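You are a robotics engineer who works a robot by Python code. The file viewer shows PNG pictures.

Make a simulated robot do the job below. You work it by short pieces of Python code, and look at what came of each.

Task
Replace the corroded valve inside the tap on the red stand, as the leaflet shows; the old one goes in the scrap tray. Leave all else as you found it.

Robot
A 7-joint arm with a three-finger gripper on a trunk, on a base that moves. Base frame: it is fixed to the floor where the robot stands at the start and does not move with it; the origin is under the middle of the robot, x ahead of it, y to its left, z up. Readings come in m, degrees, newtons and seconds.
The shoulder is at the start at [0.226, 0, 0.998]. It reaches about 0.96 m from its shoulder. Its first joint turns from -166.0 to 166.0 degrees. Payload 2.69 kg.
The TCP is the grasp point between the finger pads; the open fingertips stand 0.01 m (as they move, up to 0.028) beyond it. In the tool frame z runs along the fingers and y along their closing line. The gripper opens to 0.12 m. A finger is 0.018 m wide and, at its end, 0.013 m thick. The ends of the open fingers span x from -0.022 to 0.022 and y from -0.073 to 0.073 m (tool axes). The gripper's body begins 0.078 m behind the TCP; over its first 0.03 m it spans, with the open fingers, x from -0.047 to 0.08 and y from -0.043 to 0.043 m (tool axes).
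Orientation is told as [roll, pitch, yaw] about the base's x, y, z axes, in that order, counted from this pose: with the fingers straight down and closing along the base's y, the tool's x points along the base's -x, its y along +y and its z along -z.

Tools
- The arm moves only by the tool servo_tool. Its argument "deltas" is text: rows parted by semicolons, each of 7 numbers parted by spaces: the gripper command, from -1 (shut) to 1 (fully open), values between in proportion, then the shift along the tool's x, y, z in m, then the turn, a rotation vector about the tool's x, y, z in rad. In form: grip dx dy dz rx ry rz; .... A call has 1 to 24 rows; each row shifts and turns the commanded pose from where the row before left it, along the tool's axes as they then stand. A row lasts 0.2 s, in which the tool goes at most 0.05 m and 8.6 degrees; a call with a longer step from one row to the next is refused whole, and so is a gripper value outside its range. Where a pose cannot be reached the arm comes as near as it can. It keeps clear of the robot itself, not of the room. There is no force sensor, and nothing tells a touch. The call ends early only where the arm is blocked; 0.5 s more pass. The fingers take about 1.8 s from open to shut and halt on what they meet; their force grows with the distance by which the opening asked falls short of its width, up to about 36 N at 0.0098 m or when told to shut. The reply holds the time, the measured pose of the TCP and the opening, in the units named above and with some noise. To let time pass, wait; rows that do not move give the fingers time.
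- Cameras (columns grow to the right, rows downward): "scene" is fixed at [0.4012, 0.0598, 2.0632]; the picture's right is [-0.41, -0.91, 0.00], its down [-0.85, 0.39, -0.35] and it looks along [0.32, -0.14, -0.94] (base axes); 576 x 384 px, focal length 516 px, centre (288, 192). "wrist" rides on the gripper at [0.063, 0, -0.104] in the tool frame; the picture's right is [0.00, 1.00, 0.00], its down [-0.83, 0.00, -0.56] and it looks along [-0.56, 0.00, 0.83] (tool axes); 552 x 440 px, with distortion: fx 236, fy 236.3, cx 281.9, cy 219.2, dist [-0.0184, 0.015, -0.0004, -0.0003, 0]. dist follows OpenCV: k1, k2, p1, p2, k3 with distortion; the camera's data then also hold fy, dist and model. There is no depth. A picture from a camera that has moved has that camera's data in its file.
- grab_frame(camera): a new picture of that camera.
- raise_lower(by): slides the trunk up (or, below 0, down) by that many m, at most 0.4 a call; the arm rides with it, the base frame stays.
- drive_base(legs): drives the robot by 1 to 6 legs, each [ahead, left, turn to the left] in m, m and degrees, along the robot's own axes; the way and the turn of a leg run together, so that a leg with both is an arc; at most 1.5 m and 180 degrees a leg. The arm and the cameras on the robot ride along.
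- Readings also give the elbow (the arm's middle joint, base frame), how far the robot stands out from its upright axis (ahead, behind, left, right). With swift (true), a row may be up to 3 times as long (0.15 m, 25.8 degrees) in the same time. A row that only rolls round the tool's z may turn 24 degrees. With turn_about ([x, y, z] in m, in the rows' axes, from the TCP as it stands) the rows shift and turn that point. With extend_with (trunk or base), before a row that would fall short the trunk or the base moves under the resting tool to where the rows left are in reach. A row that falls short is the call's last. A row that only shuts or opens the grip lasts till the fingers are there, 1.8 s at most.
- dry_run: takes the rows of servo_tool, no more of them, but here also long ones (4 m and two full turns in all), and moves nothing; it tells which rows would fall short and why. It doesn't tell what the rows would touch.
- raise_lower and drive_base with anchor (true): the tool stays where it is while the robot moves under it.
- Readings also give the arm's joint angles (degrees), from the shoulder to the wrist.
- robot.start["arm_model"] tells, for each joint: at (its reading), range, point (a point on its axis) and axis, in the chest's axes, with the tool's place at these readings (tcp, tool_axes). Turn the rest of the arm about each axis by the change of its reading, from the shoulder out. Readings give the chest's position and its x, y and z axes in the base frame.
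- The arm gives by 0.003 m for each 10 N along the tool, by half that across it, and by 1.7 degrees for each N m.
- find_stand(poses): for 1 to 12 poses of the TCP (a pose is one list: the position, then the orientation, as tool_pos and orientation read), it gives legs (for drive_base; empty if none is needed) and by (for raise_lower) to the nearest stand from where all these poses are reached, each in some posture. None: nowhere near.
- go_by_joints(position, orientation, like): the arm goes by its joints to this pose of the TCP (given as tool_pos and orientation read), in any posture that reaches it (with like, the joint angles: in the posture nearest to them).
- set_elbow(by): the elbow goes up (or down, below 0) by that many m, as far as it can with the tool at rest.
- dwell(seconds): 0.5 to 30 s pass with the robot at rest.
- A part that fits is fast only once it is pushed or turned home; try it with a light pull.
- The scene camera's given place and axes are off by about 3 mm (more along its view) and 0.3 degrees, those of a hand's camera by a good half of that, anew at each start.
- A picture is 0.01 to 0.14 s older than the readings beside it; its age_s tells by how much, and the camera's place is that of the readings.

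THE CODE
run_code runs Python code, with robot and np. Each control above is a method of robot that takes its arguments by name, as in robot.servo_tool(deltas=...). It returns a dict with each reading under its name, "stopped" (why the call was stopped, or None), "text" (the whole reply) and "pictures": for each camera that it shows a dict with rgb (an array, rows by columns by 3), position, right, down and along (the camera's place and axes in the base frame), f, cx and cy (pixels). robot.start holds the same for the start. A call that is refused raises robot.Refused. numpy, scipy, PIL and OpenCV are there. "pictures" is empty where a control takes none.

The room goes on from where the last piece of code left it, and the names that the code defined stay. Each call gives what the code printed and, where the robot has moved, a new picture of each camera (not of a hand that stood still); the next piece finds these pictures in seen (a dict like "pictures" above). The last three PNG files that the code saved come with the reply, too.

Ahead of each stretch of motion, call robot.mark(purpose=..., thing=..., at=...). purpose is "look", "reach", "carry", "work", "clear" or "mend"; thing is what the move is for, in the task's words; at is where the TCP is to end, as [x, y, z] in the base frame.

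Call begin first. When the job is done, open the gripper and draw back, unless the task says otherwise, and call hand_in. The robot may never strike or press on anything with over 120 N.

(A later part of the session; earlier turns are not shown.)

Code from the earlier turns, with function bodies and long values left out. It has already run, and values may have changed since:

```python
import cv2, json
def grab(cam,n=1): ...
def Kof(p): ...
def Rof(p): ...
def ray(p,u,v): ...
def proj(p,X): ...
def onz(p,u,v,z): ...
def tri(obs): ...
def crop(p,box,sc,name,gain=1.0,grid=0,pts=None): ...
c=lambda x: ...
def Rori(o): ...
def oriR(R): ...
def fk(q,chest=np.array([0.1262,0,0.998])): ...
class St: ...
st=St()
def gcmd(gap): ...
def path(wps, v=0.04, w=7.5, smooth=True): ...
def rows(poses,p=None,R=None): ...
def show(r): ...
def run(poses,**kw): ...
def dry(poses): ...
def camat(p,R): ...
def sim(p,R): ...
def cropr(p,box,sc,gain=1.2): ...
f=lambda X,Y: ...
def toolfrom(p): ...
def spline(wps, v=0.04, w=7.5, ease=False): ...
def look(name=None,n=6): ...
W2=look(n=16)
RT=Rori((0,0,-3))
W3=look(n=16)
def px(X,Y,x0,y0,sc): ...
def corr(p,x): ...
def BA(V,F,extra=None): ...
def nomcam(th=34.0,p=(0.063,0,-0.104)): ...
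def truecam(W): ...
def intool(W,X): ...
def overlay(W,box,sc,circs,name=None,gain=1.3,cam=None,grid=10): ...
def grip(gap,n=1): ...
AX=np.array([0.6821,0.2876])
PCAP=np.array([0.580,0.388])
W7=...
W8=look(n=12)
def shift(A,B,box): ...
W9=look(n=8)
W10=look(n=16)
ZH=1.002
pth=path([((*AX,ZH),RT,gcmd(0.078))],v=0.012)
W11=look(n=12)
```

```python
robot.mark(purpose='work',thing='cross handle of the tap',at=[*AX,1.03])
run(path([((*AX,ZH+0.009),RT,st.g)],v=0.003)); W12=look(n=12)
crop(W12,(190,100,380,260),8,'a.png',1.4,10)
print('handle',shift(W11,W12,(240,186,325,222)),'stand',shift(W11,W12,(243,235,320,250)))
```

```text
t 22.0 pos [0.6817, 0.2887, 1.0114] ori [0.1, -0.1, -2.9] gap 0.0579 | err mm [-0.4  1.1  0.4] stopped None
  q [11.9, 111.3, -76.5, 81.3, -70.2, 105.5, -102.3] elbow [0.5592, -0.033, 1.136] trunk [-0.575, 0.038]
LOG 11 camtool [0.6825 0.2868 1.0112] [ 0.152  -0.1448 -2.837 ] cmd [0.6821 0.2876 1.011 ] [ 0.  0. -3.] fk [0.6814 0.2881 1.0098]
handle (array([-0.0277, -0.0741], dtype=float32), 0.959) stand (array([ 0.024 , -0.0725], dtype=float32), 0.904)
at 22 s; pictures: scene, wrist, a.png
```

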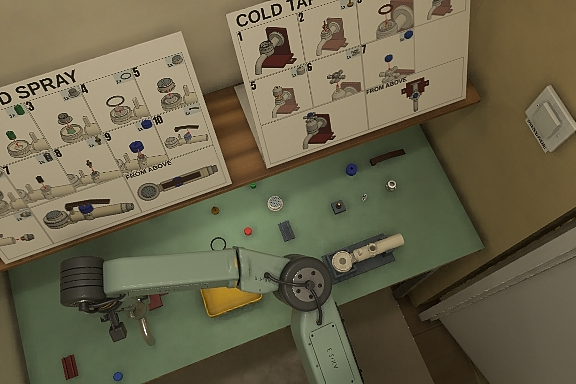

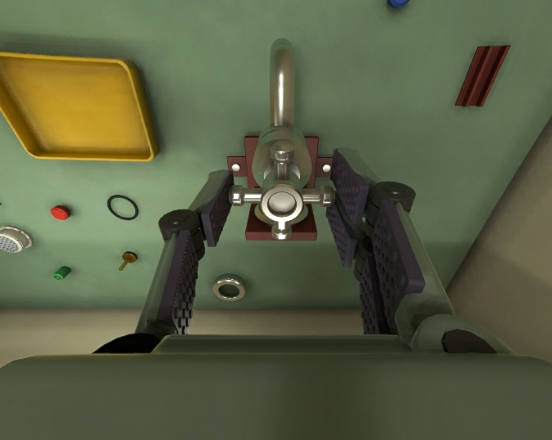

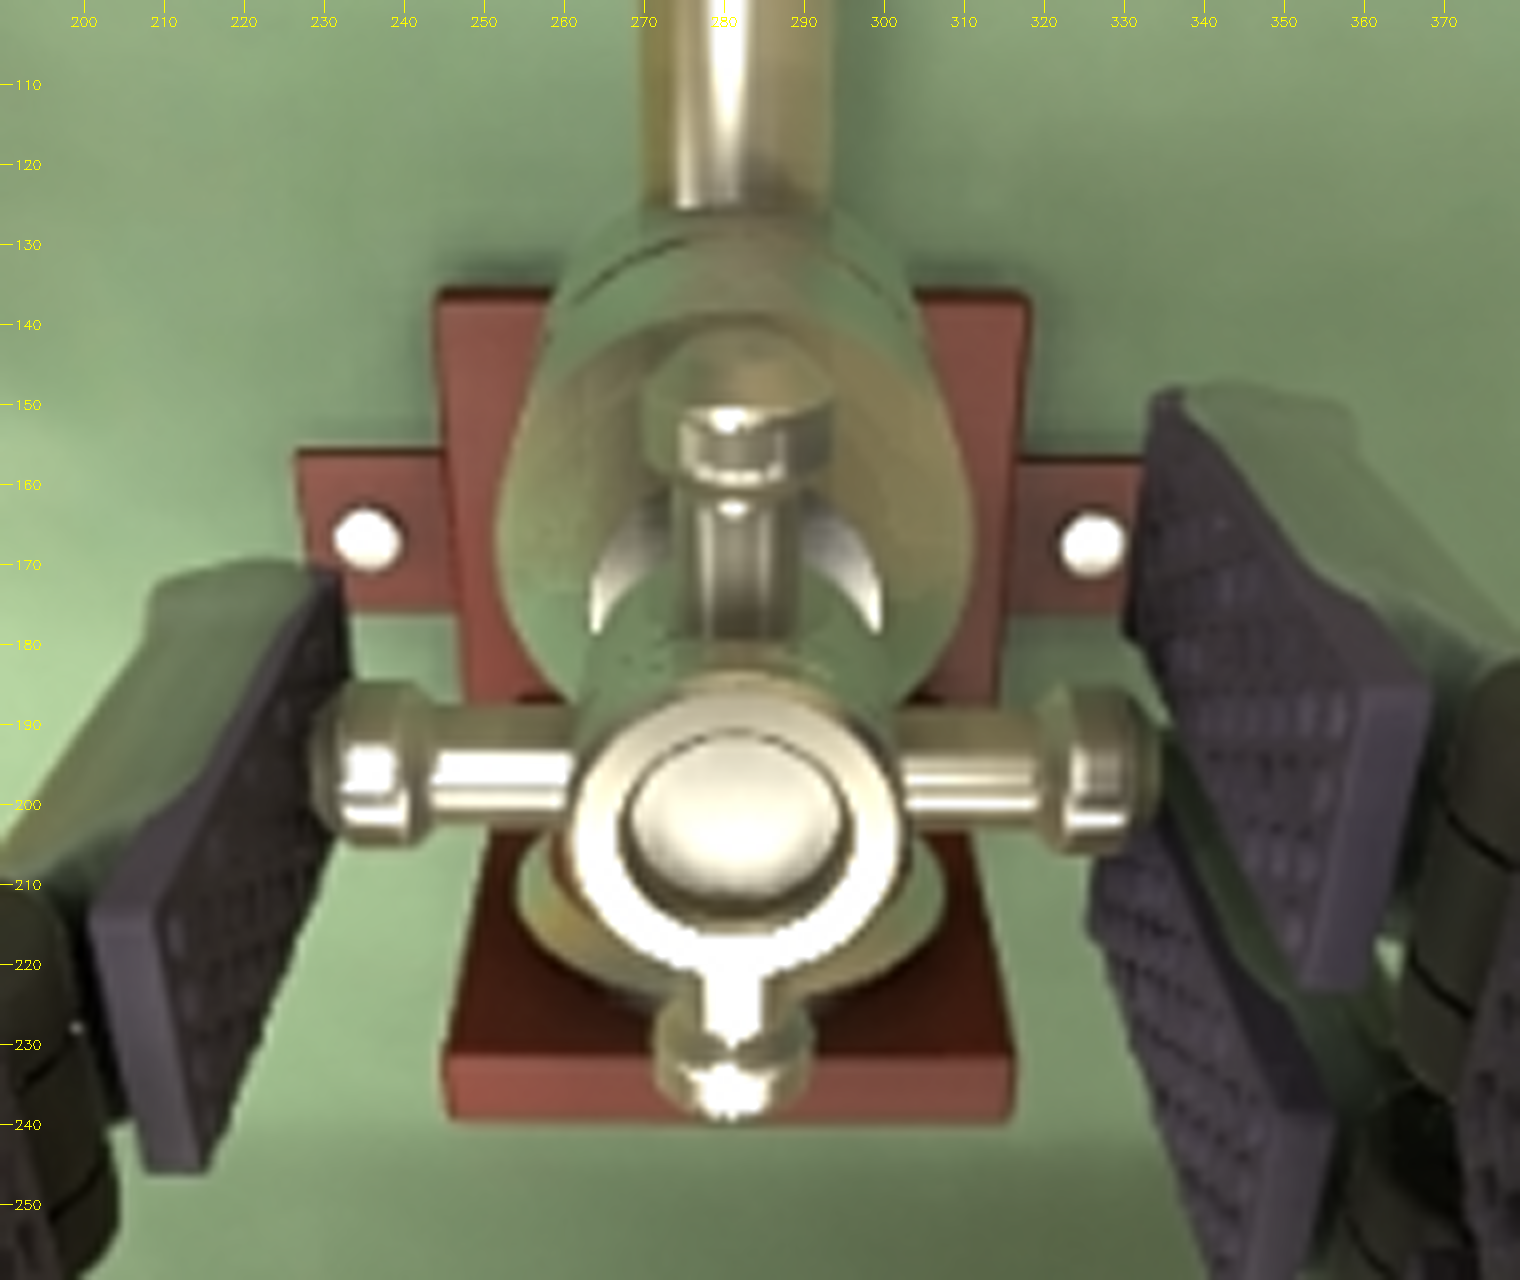

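```python
PH=np.array([0.641,0.394])
run(path([((*AX,1.028),RT,st.g)],v=0.009)); W13=look(n=12)
crop(W13,(190,100,380,260),8,'a.png',1.4,10)
pth=spline([((*AX,1.036),RT,st.g),((0.655,0.365,1.03),RT,st.g),((*PH,0.96),RT,st.g),((*PH,0.89),RT,st.g)],v=0.03)
r=dry(pth)
if 'every row' in r['text']:
    robot.mark(purpose='carry',thing='cross handle',at=[*PH,0.878])
    run(pth+[(np.array([*PH,z]),RT,st.g) for z in (0.883,0.879,0.877)]); W14=look(n=12)
    crop(W14,(190,100,380,260),8,'b.png',1.4,10)
    print('handle',shift(W13,W14,(240,186,325,222)))
```

```text
t 22.9 pos [0.6811, 0.286, 1.0286] ori [0.1, 0.0, -2.9] gap 0.0579 | err mm [-1.  -1.6  0.6] stopped None
  q [11.3, 112.7, -75.7, 79.2, -69.4, 107.1, -103.0] elbow [0.5576, -0.0293, 1.143] trunk [-0.575, 0.038]
LOG 12 camtool [0.6819 0.2873 1.0298] [ 0.0549 -0.2404 -2.7065] cmd [0.6821 0.2876 1.028 ] [ 0.  0. -3.] fk [0.6813 0.2873 1.0281]
every row is in reach
t 25.5 pos [0.6418, 0.3934, 0.8778] ori [0.1, -0.1, -2.9] gap 0.0579 | err mm [ 0.8 -0.6  0.8] stopped None
  q [-0.5, 103.3, -87.9, 83.9, -77.1, 93.4, -91.9] elbow [0.5776, 0.0398, 1.0832] trunk [-0.575, 0.038]
LOG 13 camtool [0.6422 0.3921 0.8786] [ 0.0741 -0.3146 -2.7449] cmd [0.641 0.394 0.877] [ 0.  0. -3.] fk [0.6415 0.3939 0.876 ]
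handle (array([ 0.0589, -0.0268], dtype=float32), 0.719)
at 26 s; pictures: scene, wrist, a.png, b.png
```

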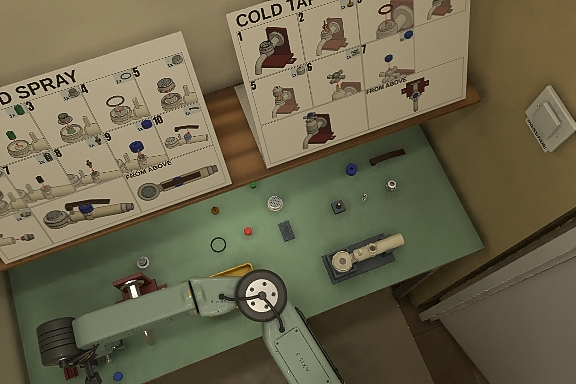

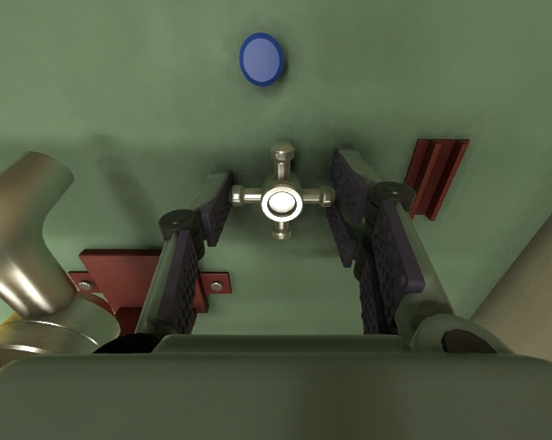

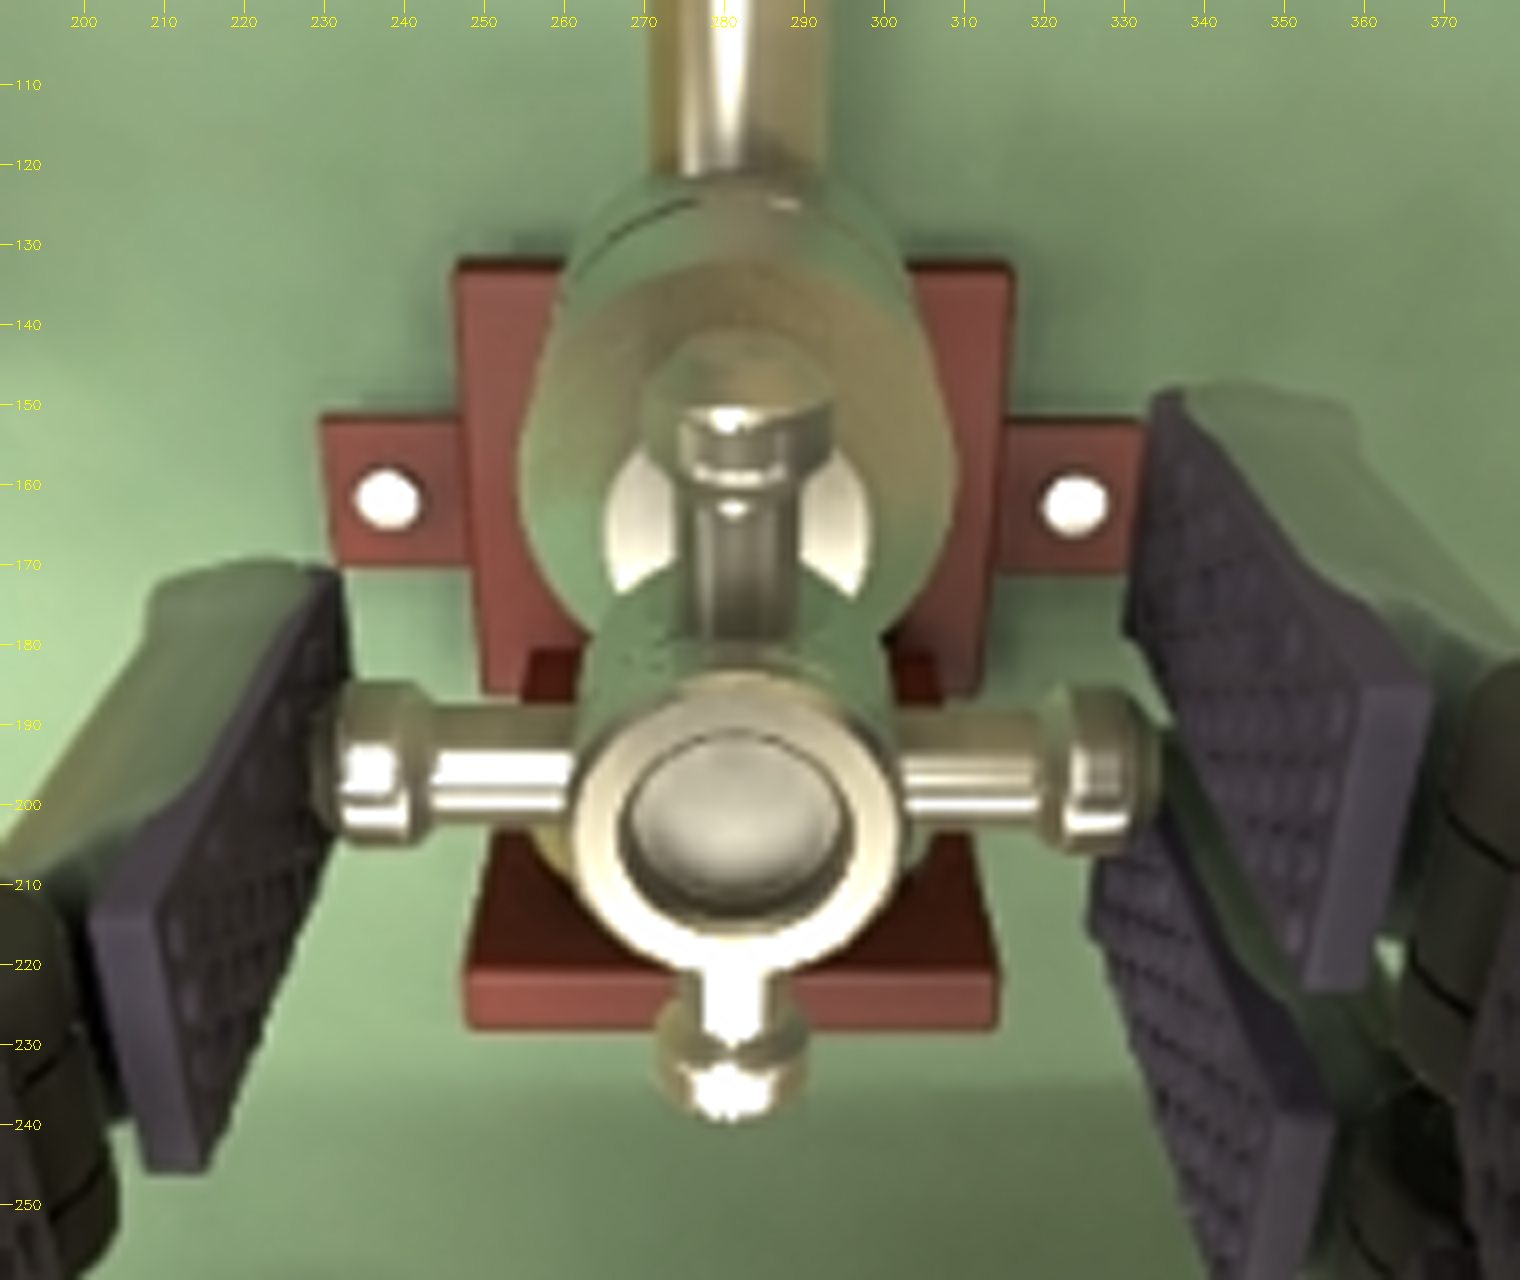

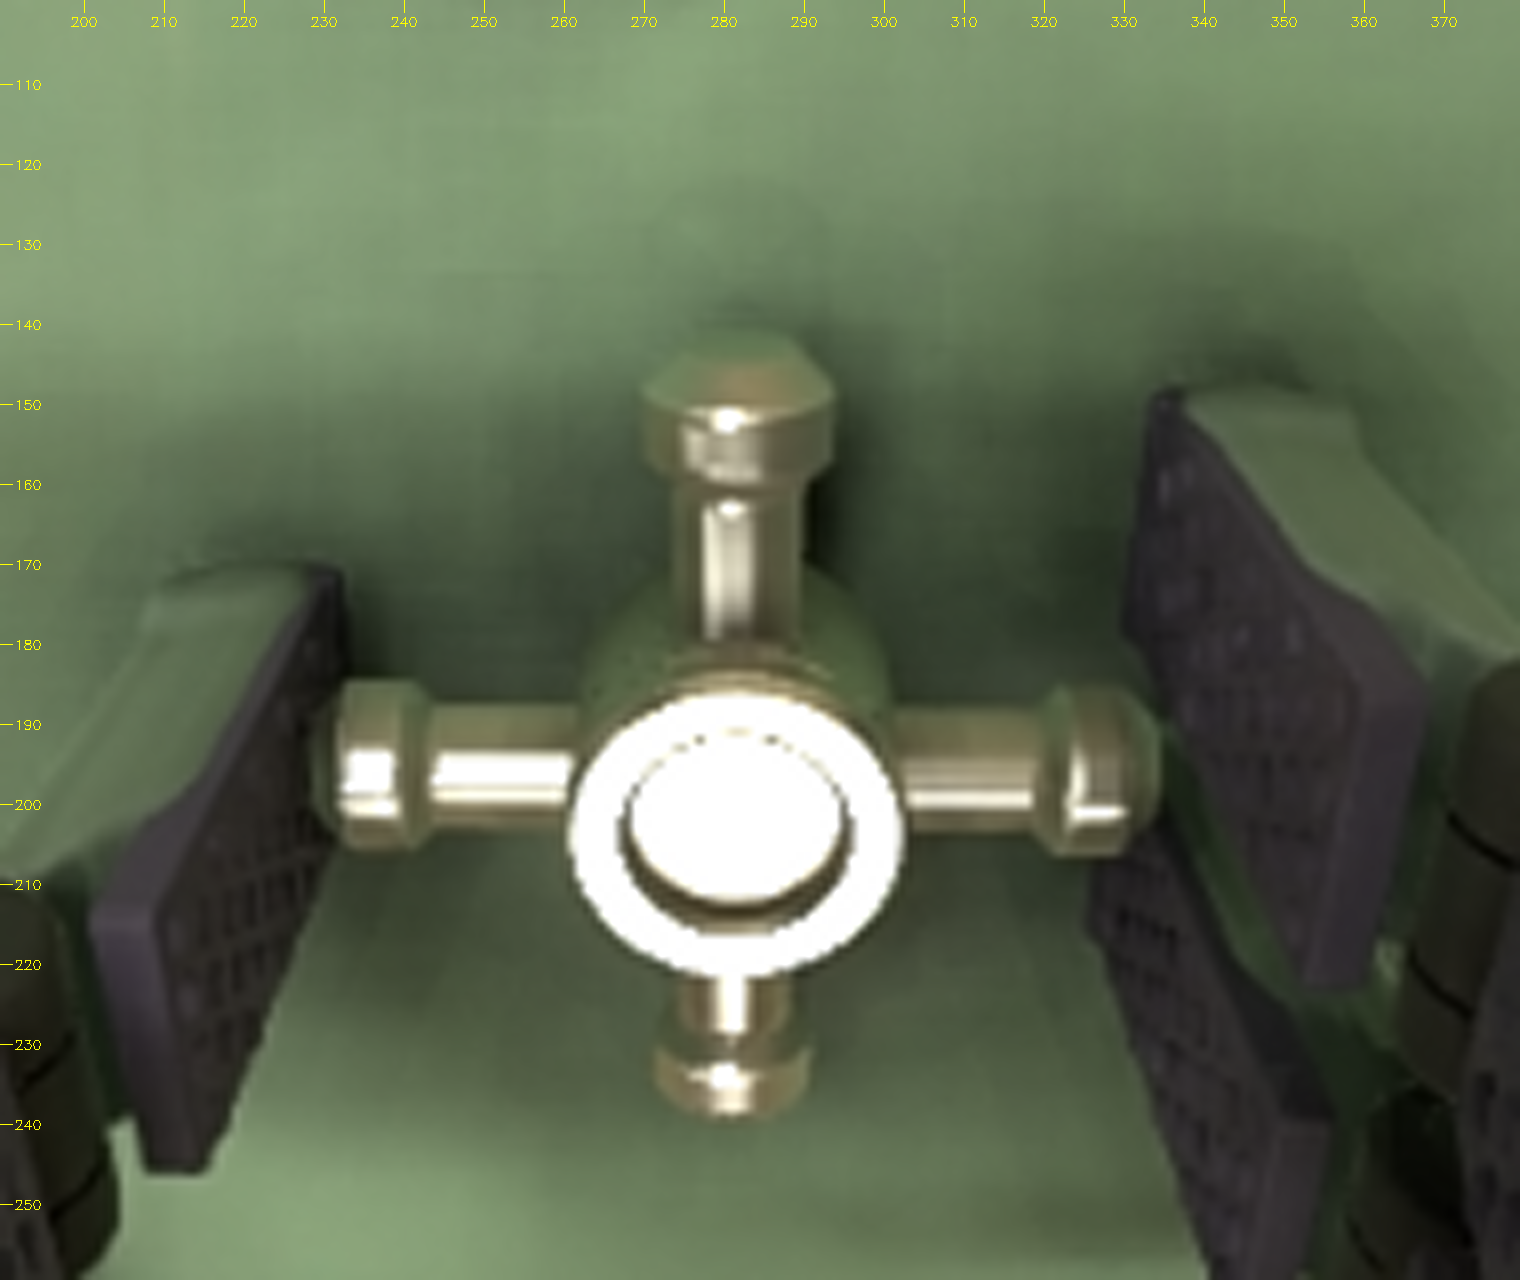

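```python
ZH_TABLE=0.8765
run([(np.array([*PH,0.876]),RT,st.g),(np.array([*PH,0.876]),RT,gcmd(0.074))])
W15=look(n=8)
crop(W15,(190,100,380,260),5,'a.png',1.4,10)
robot.mark(purpose='reach',thing='cover of the tap',at=[*AX,0.967])
pth=spline([((*PH,0.93),RT,gcmd(0.074)),((0.65,0.375,1.015),RT,gcmd(0.06)),((0.674,0.31,1.032),RT,gcmd(0.06)),((*AX,1.022),RT,gcmd(0.06))],v=0.035)
run(pth); W16=look(n=16)
crop(W16,(220,100,350,240),11,'b.png',1.3,10)
```

```text
t 26.4 pos [0.64, 0.3937, 0.8757] ori [0.0, -0.2, -2.9] gap 0.0744 | err mm [-1.  -0.3 -0.3] stopped None
  q [-0.6, 103.2, -88.0, 84.1, -77.2, 93.2, -91.8] elbow [0.5765, 0.0408, 1.0831] trunk [-0.575, 0.038]
LOG 14 camtool [0.6416 0.3925 0.8766] [ 0.0642 -0.1781 -2.7326] cmd [0.641 0.394 0.876] [ 0.  0. -3.] fk [0.6402 0.3952 0.8741]
t 28.3 pos [0.681, 0.2887, 1.0222] ori [0.1, 0.0, -3.0] gap 0.0603 | err mm [-1.1  1.1  0.2] stopped None
  q [11.5, 112.6, -76.5, 80.0, -69.2, 106.1, -102.9] elbow [0.5575, -0.0294, 1.143] trunk [-0.575, 0.038]
LOG 15 camtool [0.6817 0.2885 1.0218] [ 0.1178 -0.1587 -2.6642] cmd [0.6821 0.2876 1.022 ] [ 0.  0. -3.] fk [0.6806 0.29   1.0207]
at 28 s; pictures: scene, wrist, a.png, b.png
```

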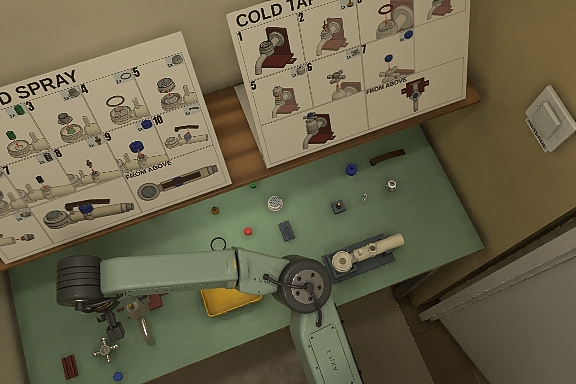

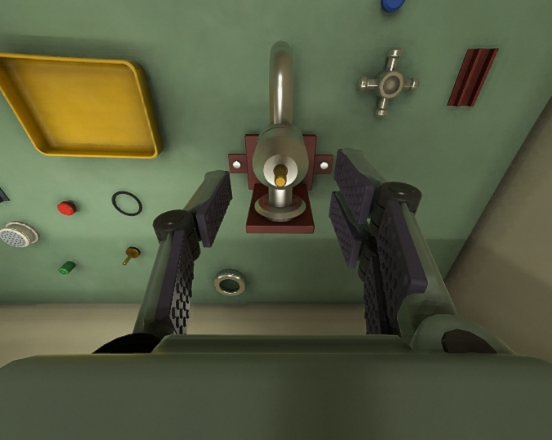

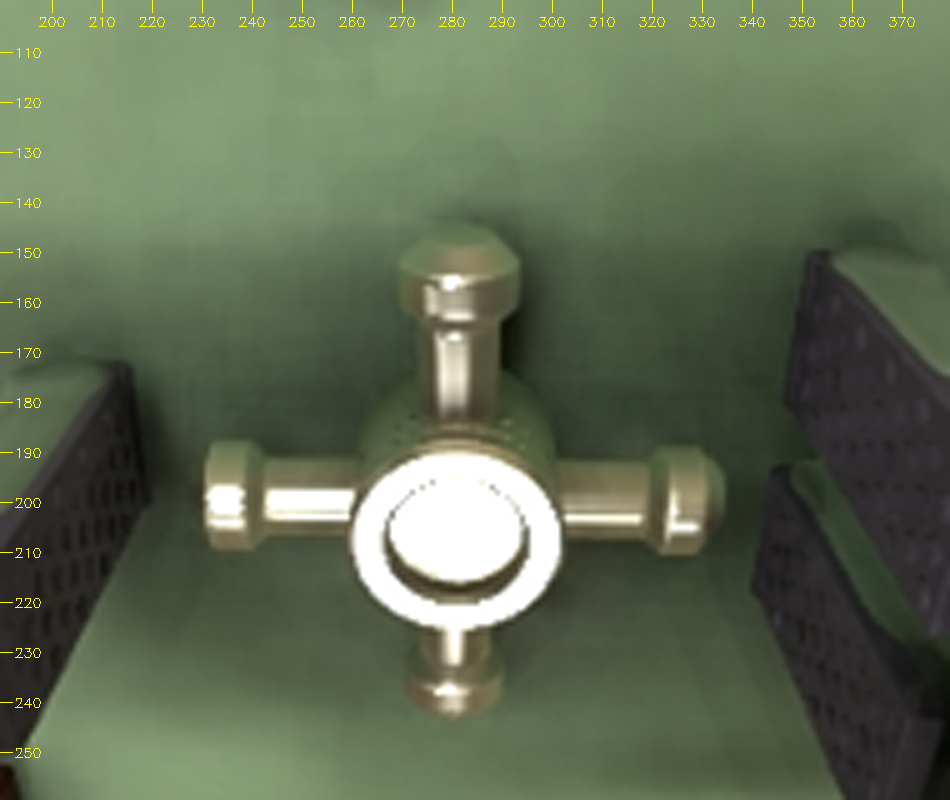

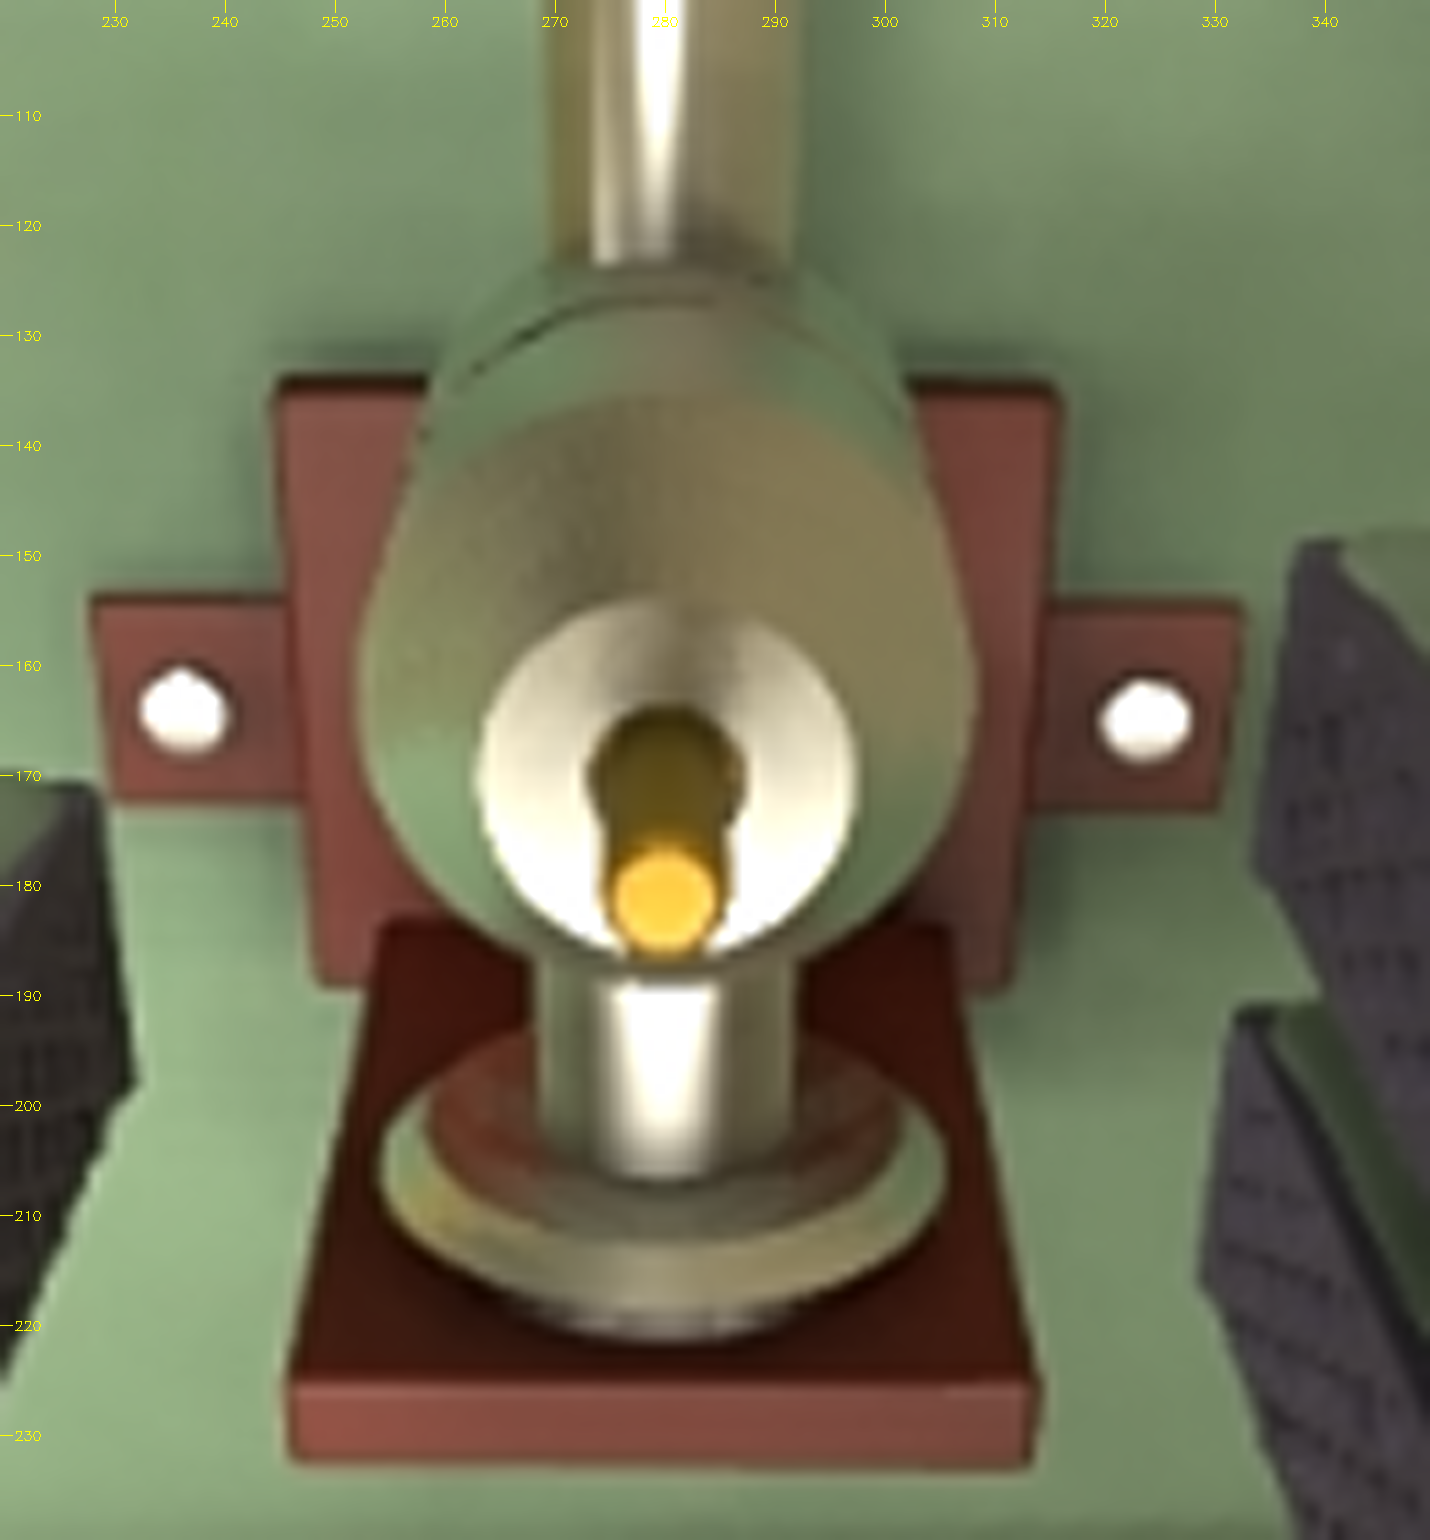

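```python
ZS=0.969
pth=path([((*AX,ZS),RT,gcmd(0.06))],v=0.018)
run(pth+[(pth[-1][0],RT,gcmd(0.030))]); W17=look(n=12)
crop(W17,(200,110,370,290),7,'a.png',1.4,10)
robot.mark(purpose='work',thing='cover of the tap',at=[*AX,ZS+0.006])
run(path([((*AX,ZS+0.006),RT,st.g)],v=0.003)); W18=look(n=12)
crop(W18,(200,110,370,290),7,'b.png',1.4,10)
print('cover',shift(W17,W18,(255,185,310,215)),'rest',shift(W17,W18,(475,45,545,115)))
```

```text
t 30.1 pos [0.6811, 0.2867, 0.9677] ori [-0.2, -0.1, -3.0] gap 0.0406 | err mm [-1.  -0.9 -1.3] stopped None
  q [13.1, 108.6, -79.2, 85.4, -72.0, 101.9, -101.1] elbow [0.5657, -0.044, 1.1217] trunk [-0.575, 0.038]
LOG 16 camtool [0.6822 0.2868 0.9685] [-0.1888 -0.1222 -2.7488] cmd [0.6821 0.2876 0.969 ] [ 0.  0. -3.] fk [0.6819 0.2887 0.967 ]
t 30.8 pos [0.6815, 0.2867, 0.9735] ori [-0.1, -0.1, -3.0] gap 0.0406 | err mm [-0.6 -0.9 -1.5] stopped None
  q [13.1, 109.0, -78.8, 85.0, -71.7, 102.2, -101.2] elbow [0.5622, -0.0424, 1.1218] trunk [-0.575, 0.038]
LOG 17 camtool [0.6825 0.2873 0.9753] [-0.1042 -0.1305 -2.749 ] cmd [0.6821 0.2876 0.975 ] [ 0.  0. -3.] fk [0.6821 0.2886 0.9729]
cover (array([-0.0068,  0.0366], dtype=float32), 0.995) rest (array([-5.8635, -1.2542], dtype=float32), 0.992)
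at 31 s; pictures: scene, wrist, a.png, b.png
```

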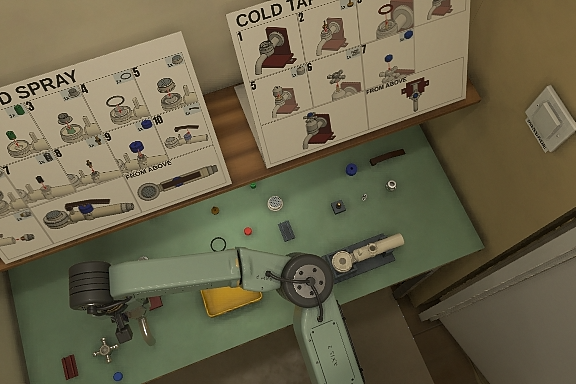

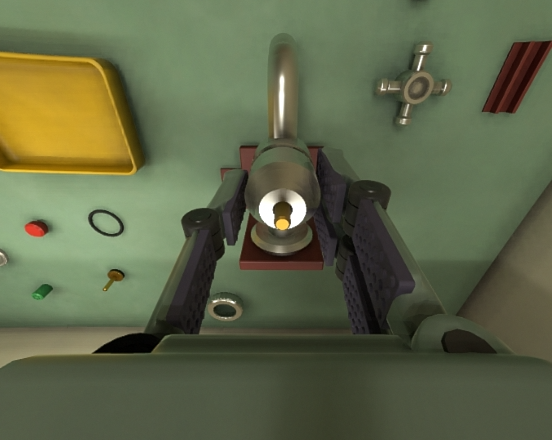

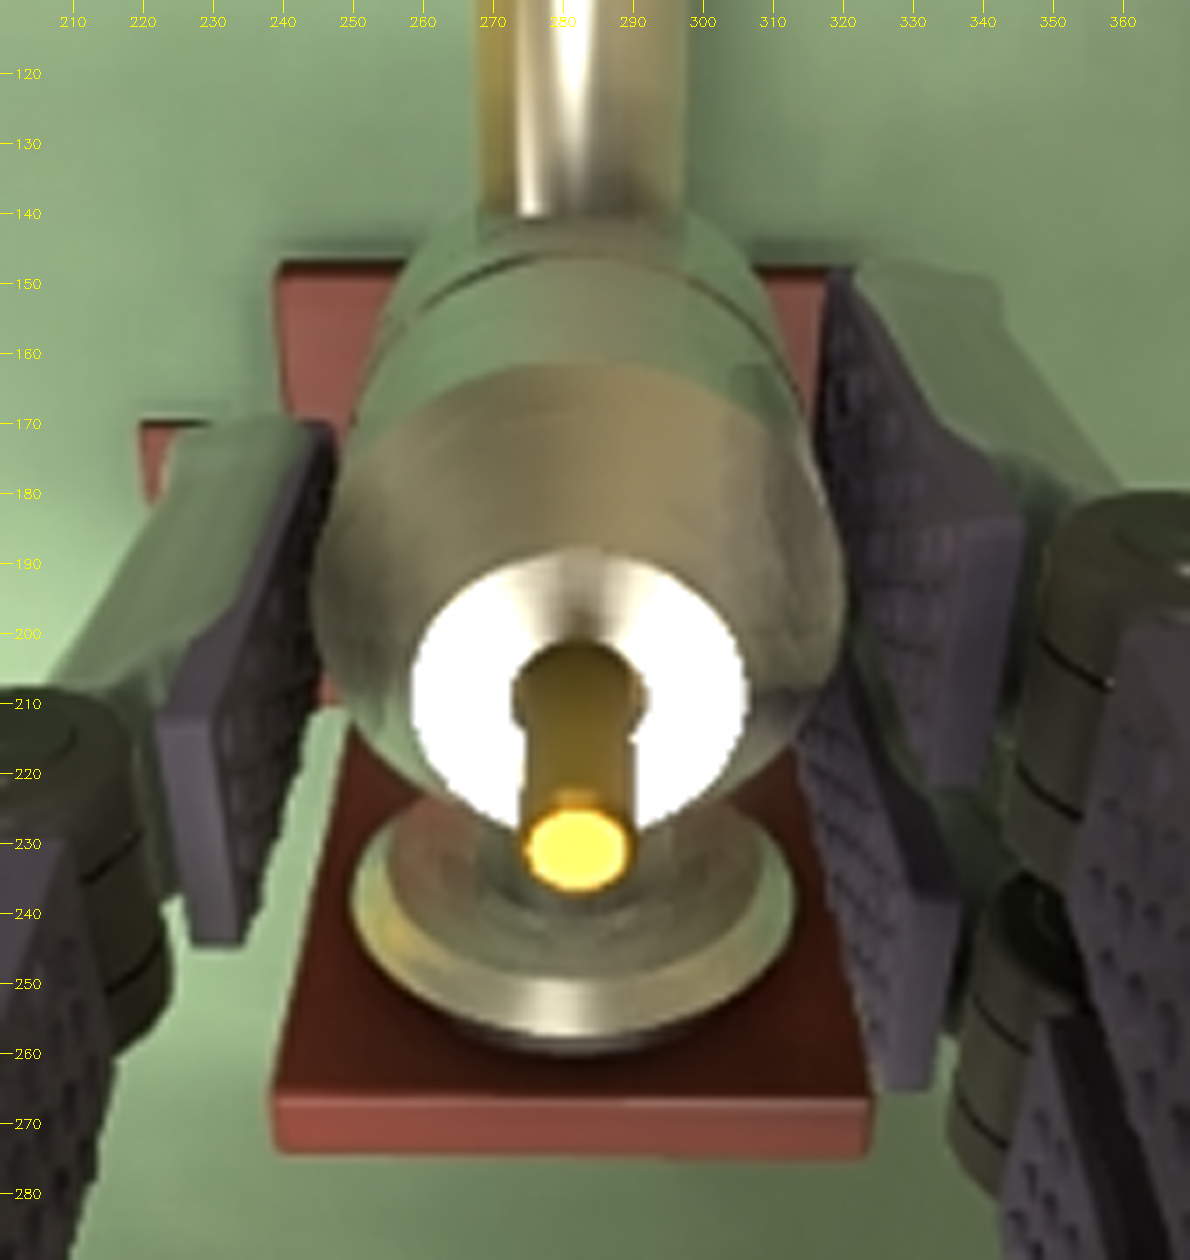

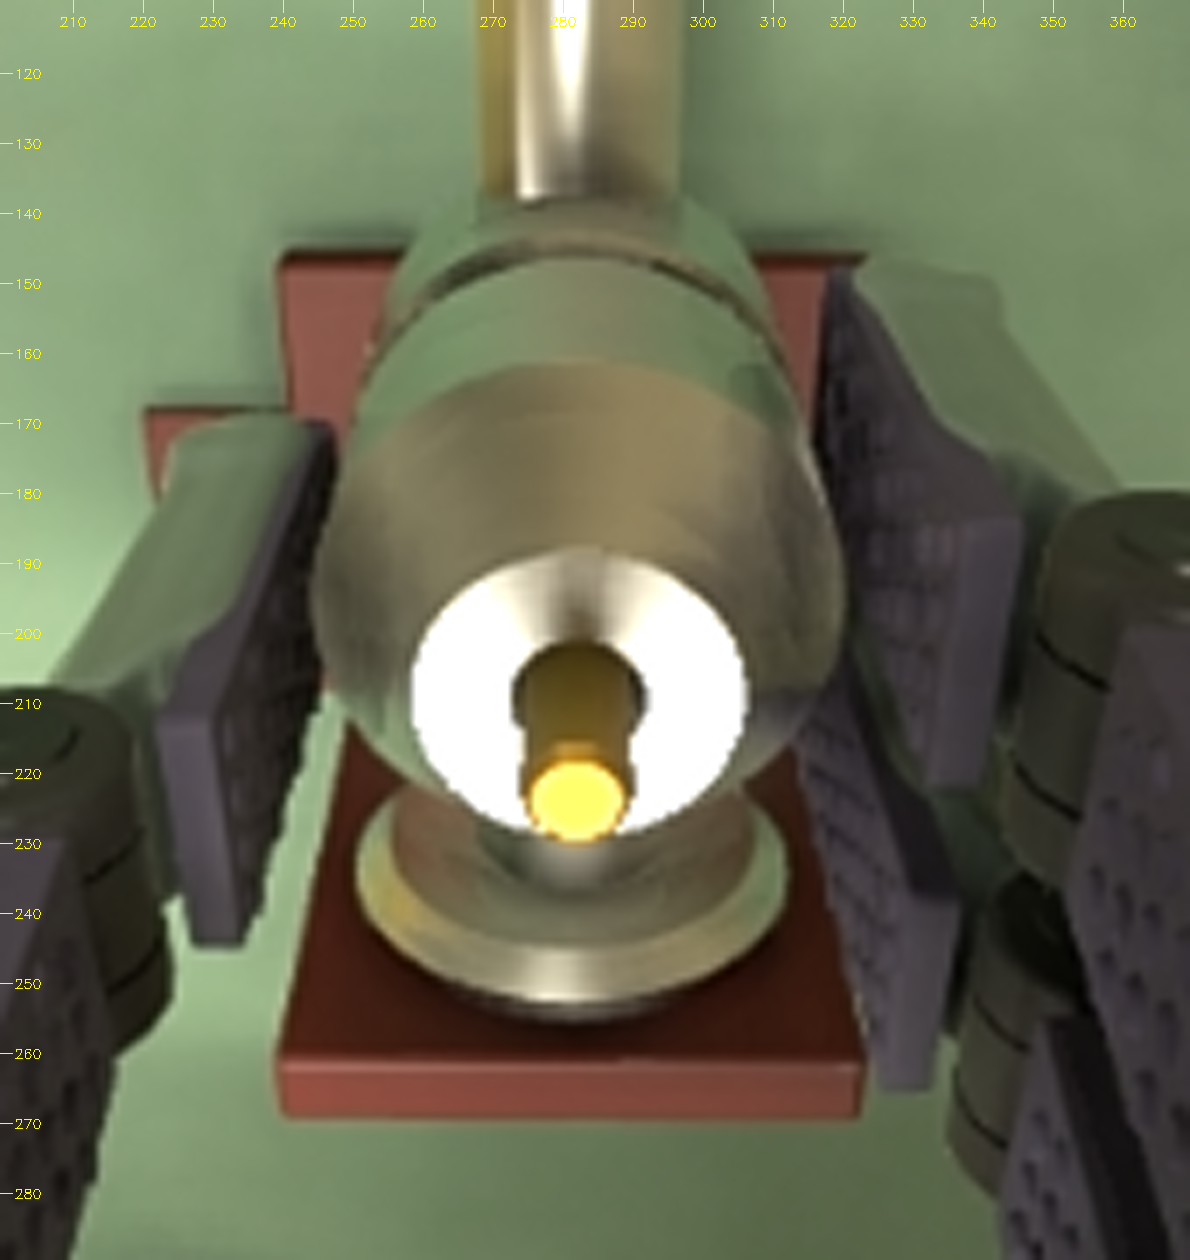

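```python
print(st.last['stands out'], st.last['text'])
PS=np.array([0.578,0.205])
robot.mark(purpose='work',thing='cover of the tap',at=[*AX,1.036])
run(path([((*AX,1.036),RT,st.g)],v=0.015)); W19=look(n=12)
crop(W19,(200,110,370,290),7,'a.png',1.4,10)
pth=spline([((0.665,0.265,1.04),RT,st.g),((0.60,0.215,1.0),RT,st.g),((*PS,0.94),RT,st.g),((*PS,0.897),RT,st.g)],v=0.03)
r=dry(pth)
```

```text
[0.729, 0.306, 0.332, 0.306] time: 30.8
tool_pos: [0.6815, 0.2867, 0.9735]
orientation: [-0.1, -0.1, -3.0]
finger_gap: 0.0406
joint angles: [13.1, 109.0, -78.8, 85.0, -71.7, 102.2, -101.2]
elbow: [0.5622, -0.0424, 1.1218]
joints allow a turn about the tool's z of: [280.0, -70.0]
trunk travel left (down, up): [-0.575, 0.038]
robot x, y, heading: [-0.0034, 0.0011, 0.1]
stands out: [0.729, 0.306, 0.332, 0.306]
chest position: [0.1262, 0.0011, 0.9977]
chest axes: [[1.0, 0.0001, 0.0], [-0.0001, 1.0, 0.0], [0.0, 0.0, 1.0]]
t 32.3 pos [0.6803, 0.2875, 1.0357] ori [-0.1, -0.1, -3.0] gap 0.0406 | err mm [-1.8 -0.1 -0.3] stopped None
  q [10.9, 113.6, -75.9, 78.3, -68.8, 107.5, -103.4] elbow [0.5545, -0.0275, 1.1504] trunk [-0.575, 0.038]
LOG 18 camtool [0.6813 0.2873 1.0364] [-0.0406 -0.1457 -2.7146] cmd [0.6821 0.2876 1.036 ] [ 0.  0. -3.] fk [0.6806 0.2893 1.0343]
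every row is in reach
at 32 s; pictures: scene, wrist, a.png
```

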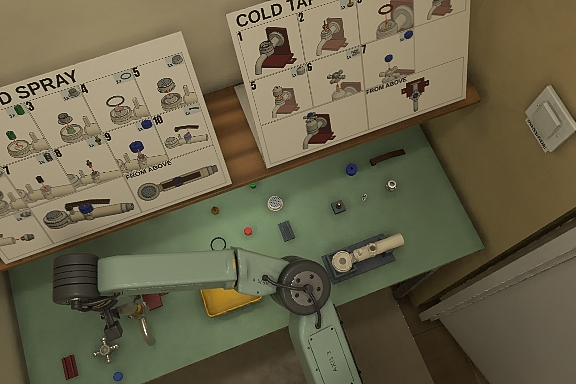

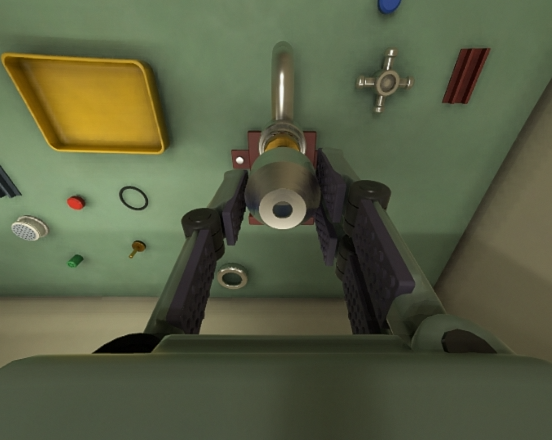

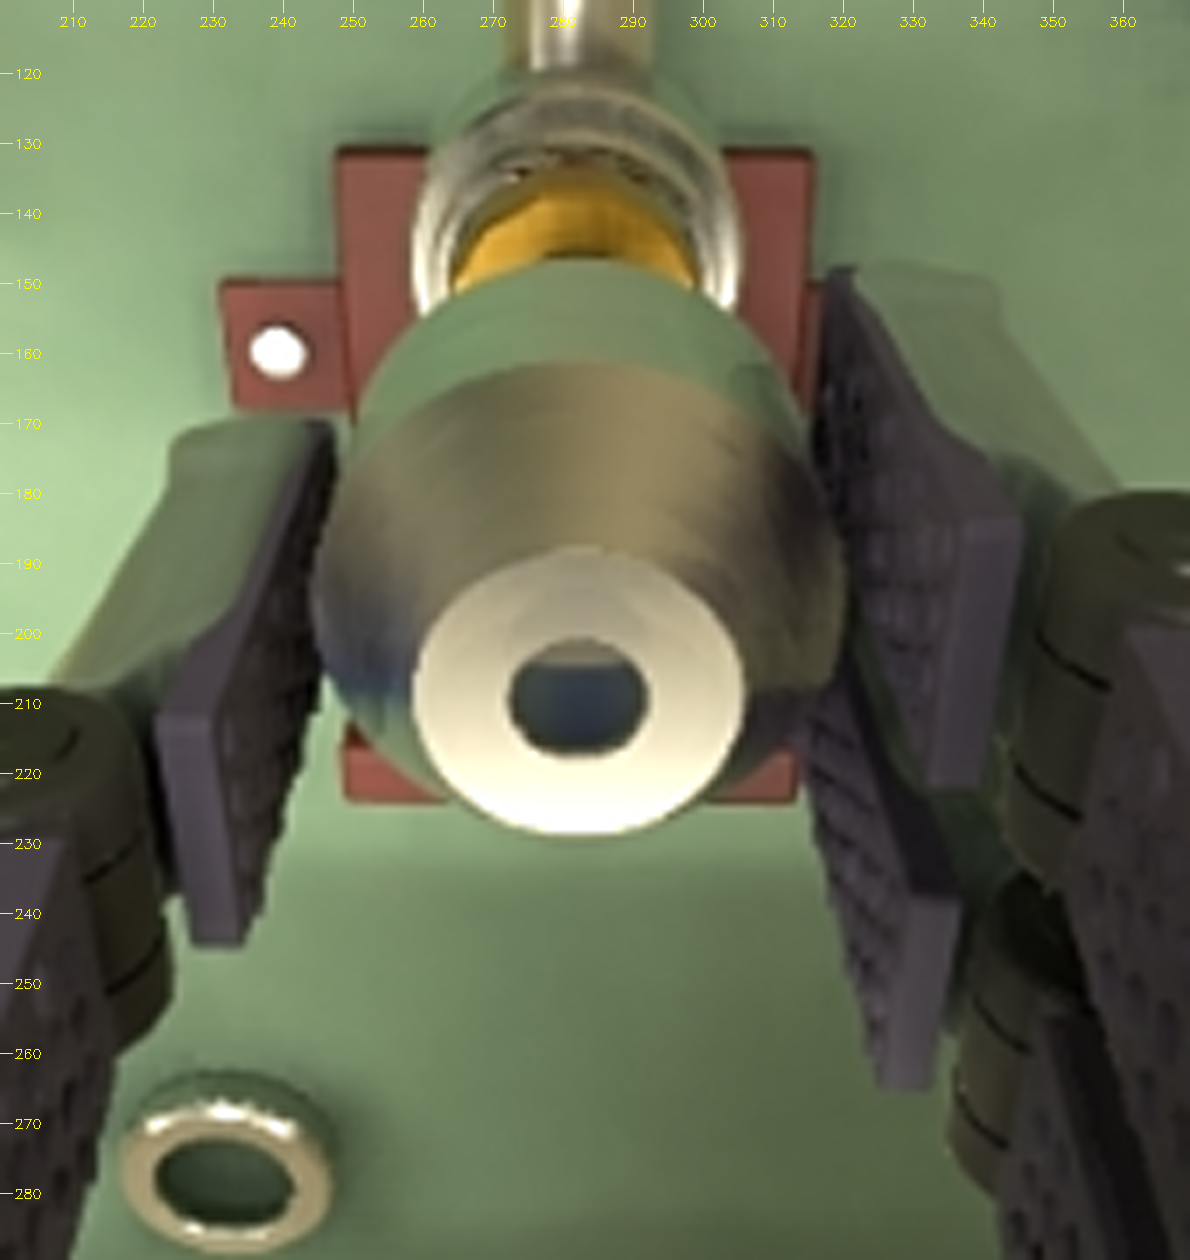

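```python
PS=np.array([0.708,0.408])
pth=spline([((0.69,0.335,1.036),RT,st.g),((0.704,0.395,0.995),RT,st.g),((*PS,0.94),RT,st.g),((*PS,0.897),RT,st.g)],v=0.03)
r=dry(pth)
if 'every row' in r['text']:
    robot.mark(purpose='carry',thing='cover',at=[*PS,0.884])
    run(pth+[(np.array([*PS,z]),RT,st.g) for z in (0.890,0.886,0.883)]); W20=look(n=12)
    crop(W20,(200,110,370,290),7,'a.png',1.4,10)
    print('cover',shift(W19,W20,(255,185,310,215)))
```

```text
every row is in reach
t 34.7 pos [0.7076, 0.4081, 0.8846] ori [-0.1, -0.1, -3.0] gap 0.0406 | err mm [-0.4  0.1  1.6] stopped None
  q [-6.7, 102.1, -88.7, 65.9, -79.6, 96.2, -103.7] elbow [0.571, 0.0751, 1.0732] trunk [-0.575, 0.038]
LOG 19 camtool [0.708  0.4074 0.8853] [-0.1445 -0.1545 -2.7053] cmd [0.708 0.408 0.883] [ 0.  0. -3.] fk [0.7078 0.4085 0.8831]
cover (array([ 0.0845, -0.931 ], dtype=float32), 0.805)
at 35 s; pictures: scene, wrist, a.png
```

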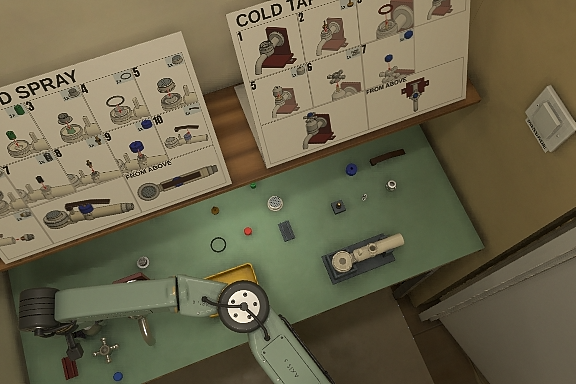

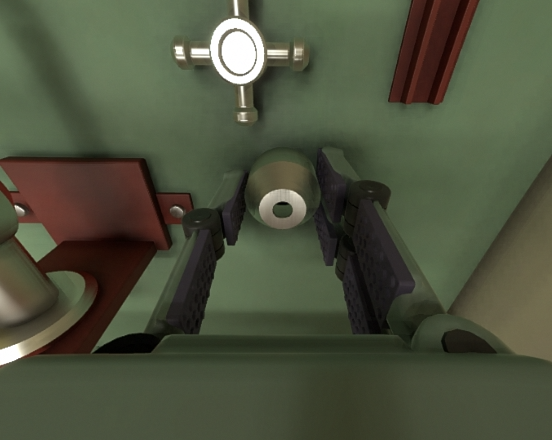

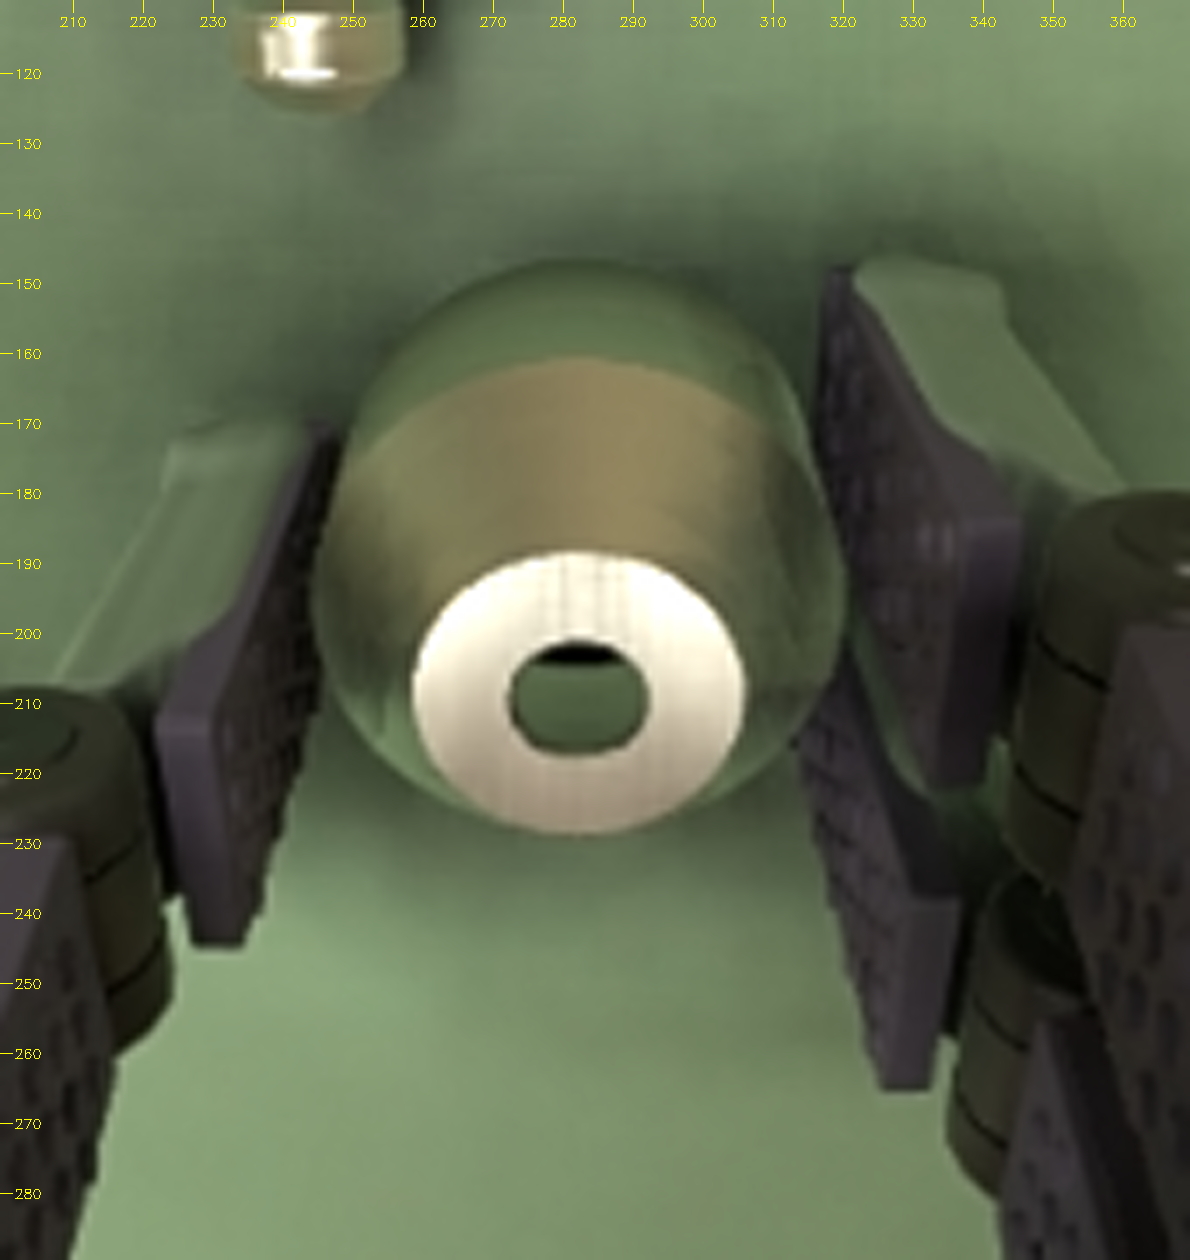

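```python
ZS_TABLE=0.8845
robot.mark(purpose='clear',thing='cover',at=[*PS,0.94])
run([(np.array([*PS,0.884]),RT,st.g),(np.array([*PS,0.884]),RT,gcmd(0.058))])
W21=look(n=8)
robot.mark(purpose='reach',thing='headgear of the tap',at=[*AX,0.975])
run(spline([((*PS,0.935),RT,gcmd(0.058)),((0.695,0.385,0.98),RT,gcmd(0.058))],v=0.03)); W22=look(n=16)
crop(W22,(50,100,200,260),9,'a.png',1.3,10)
```

```text
t 35.4 pos [0.7078, 0.4078, 0.8824] ori [-0.2, -0.1, -3.0] gap 0.0581 | err mm [-0.2 -0.2 -1.6] stopped None
  q [-6.7, 102.0, -88.7, 66.0, -79.6, 96.2, -103.7] elbow [0.5661, 0.0763, 1.075] trunk [-0.575, 0.038]
LOG 20 camtool [0.7088 0.4066 0.8842] [-0.1953 -0.1676 -2.7113] cmd [0.708 0.408 0.884] [ 0.  0. -3.] fk [0.7071 0.4089 0.882 ]
t 36.7 pos [0.6945, 0.3848, 0.9798] ori [0.0, -0.2, -3.0] gap 0.0581 | err mm [-0.5 -0.2 -0.2] stopped None
  q [-4.4, 109.4, -83.5, 65.9, -74.6, 103.5, -103.8] elbow [0.562, 0.0607, 1.1201] trunk [-0.575, 0.038]
LOG 21 camtool [0.6958 0.3835 0.9818] [-0.0096 -0.3325 -2.8043] cmd [0.695 0.385 0.98 ] [ 0.  0. -3.] fk [0.6938 0.3852 0.9786]
at 37 s; pictures: scene, wrist, a.png
```

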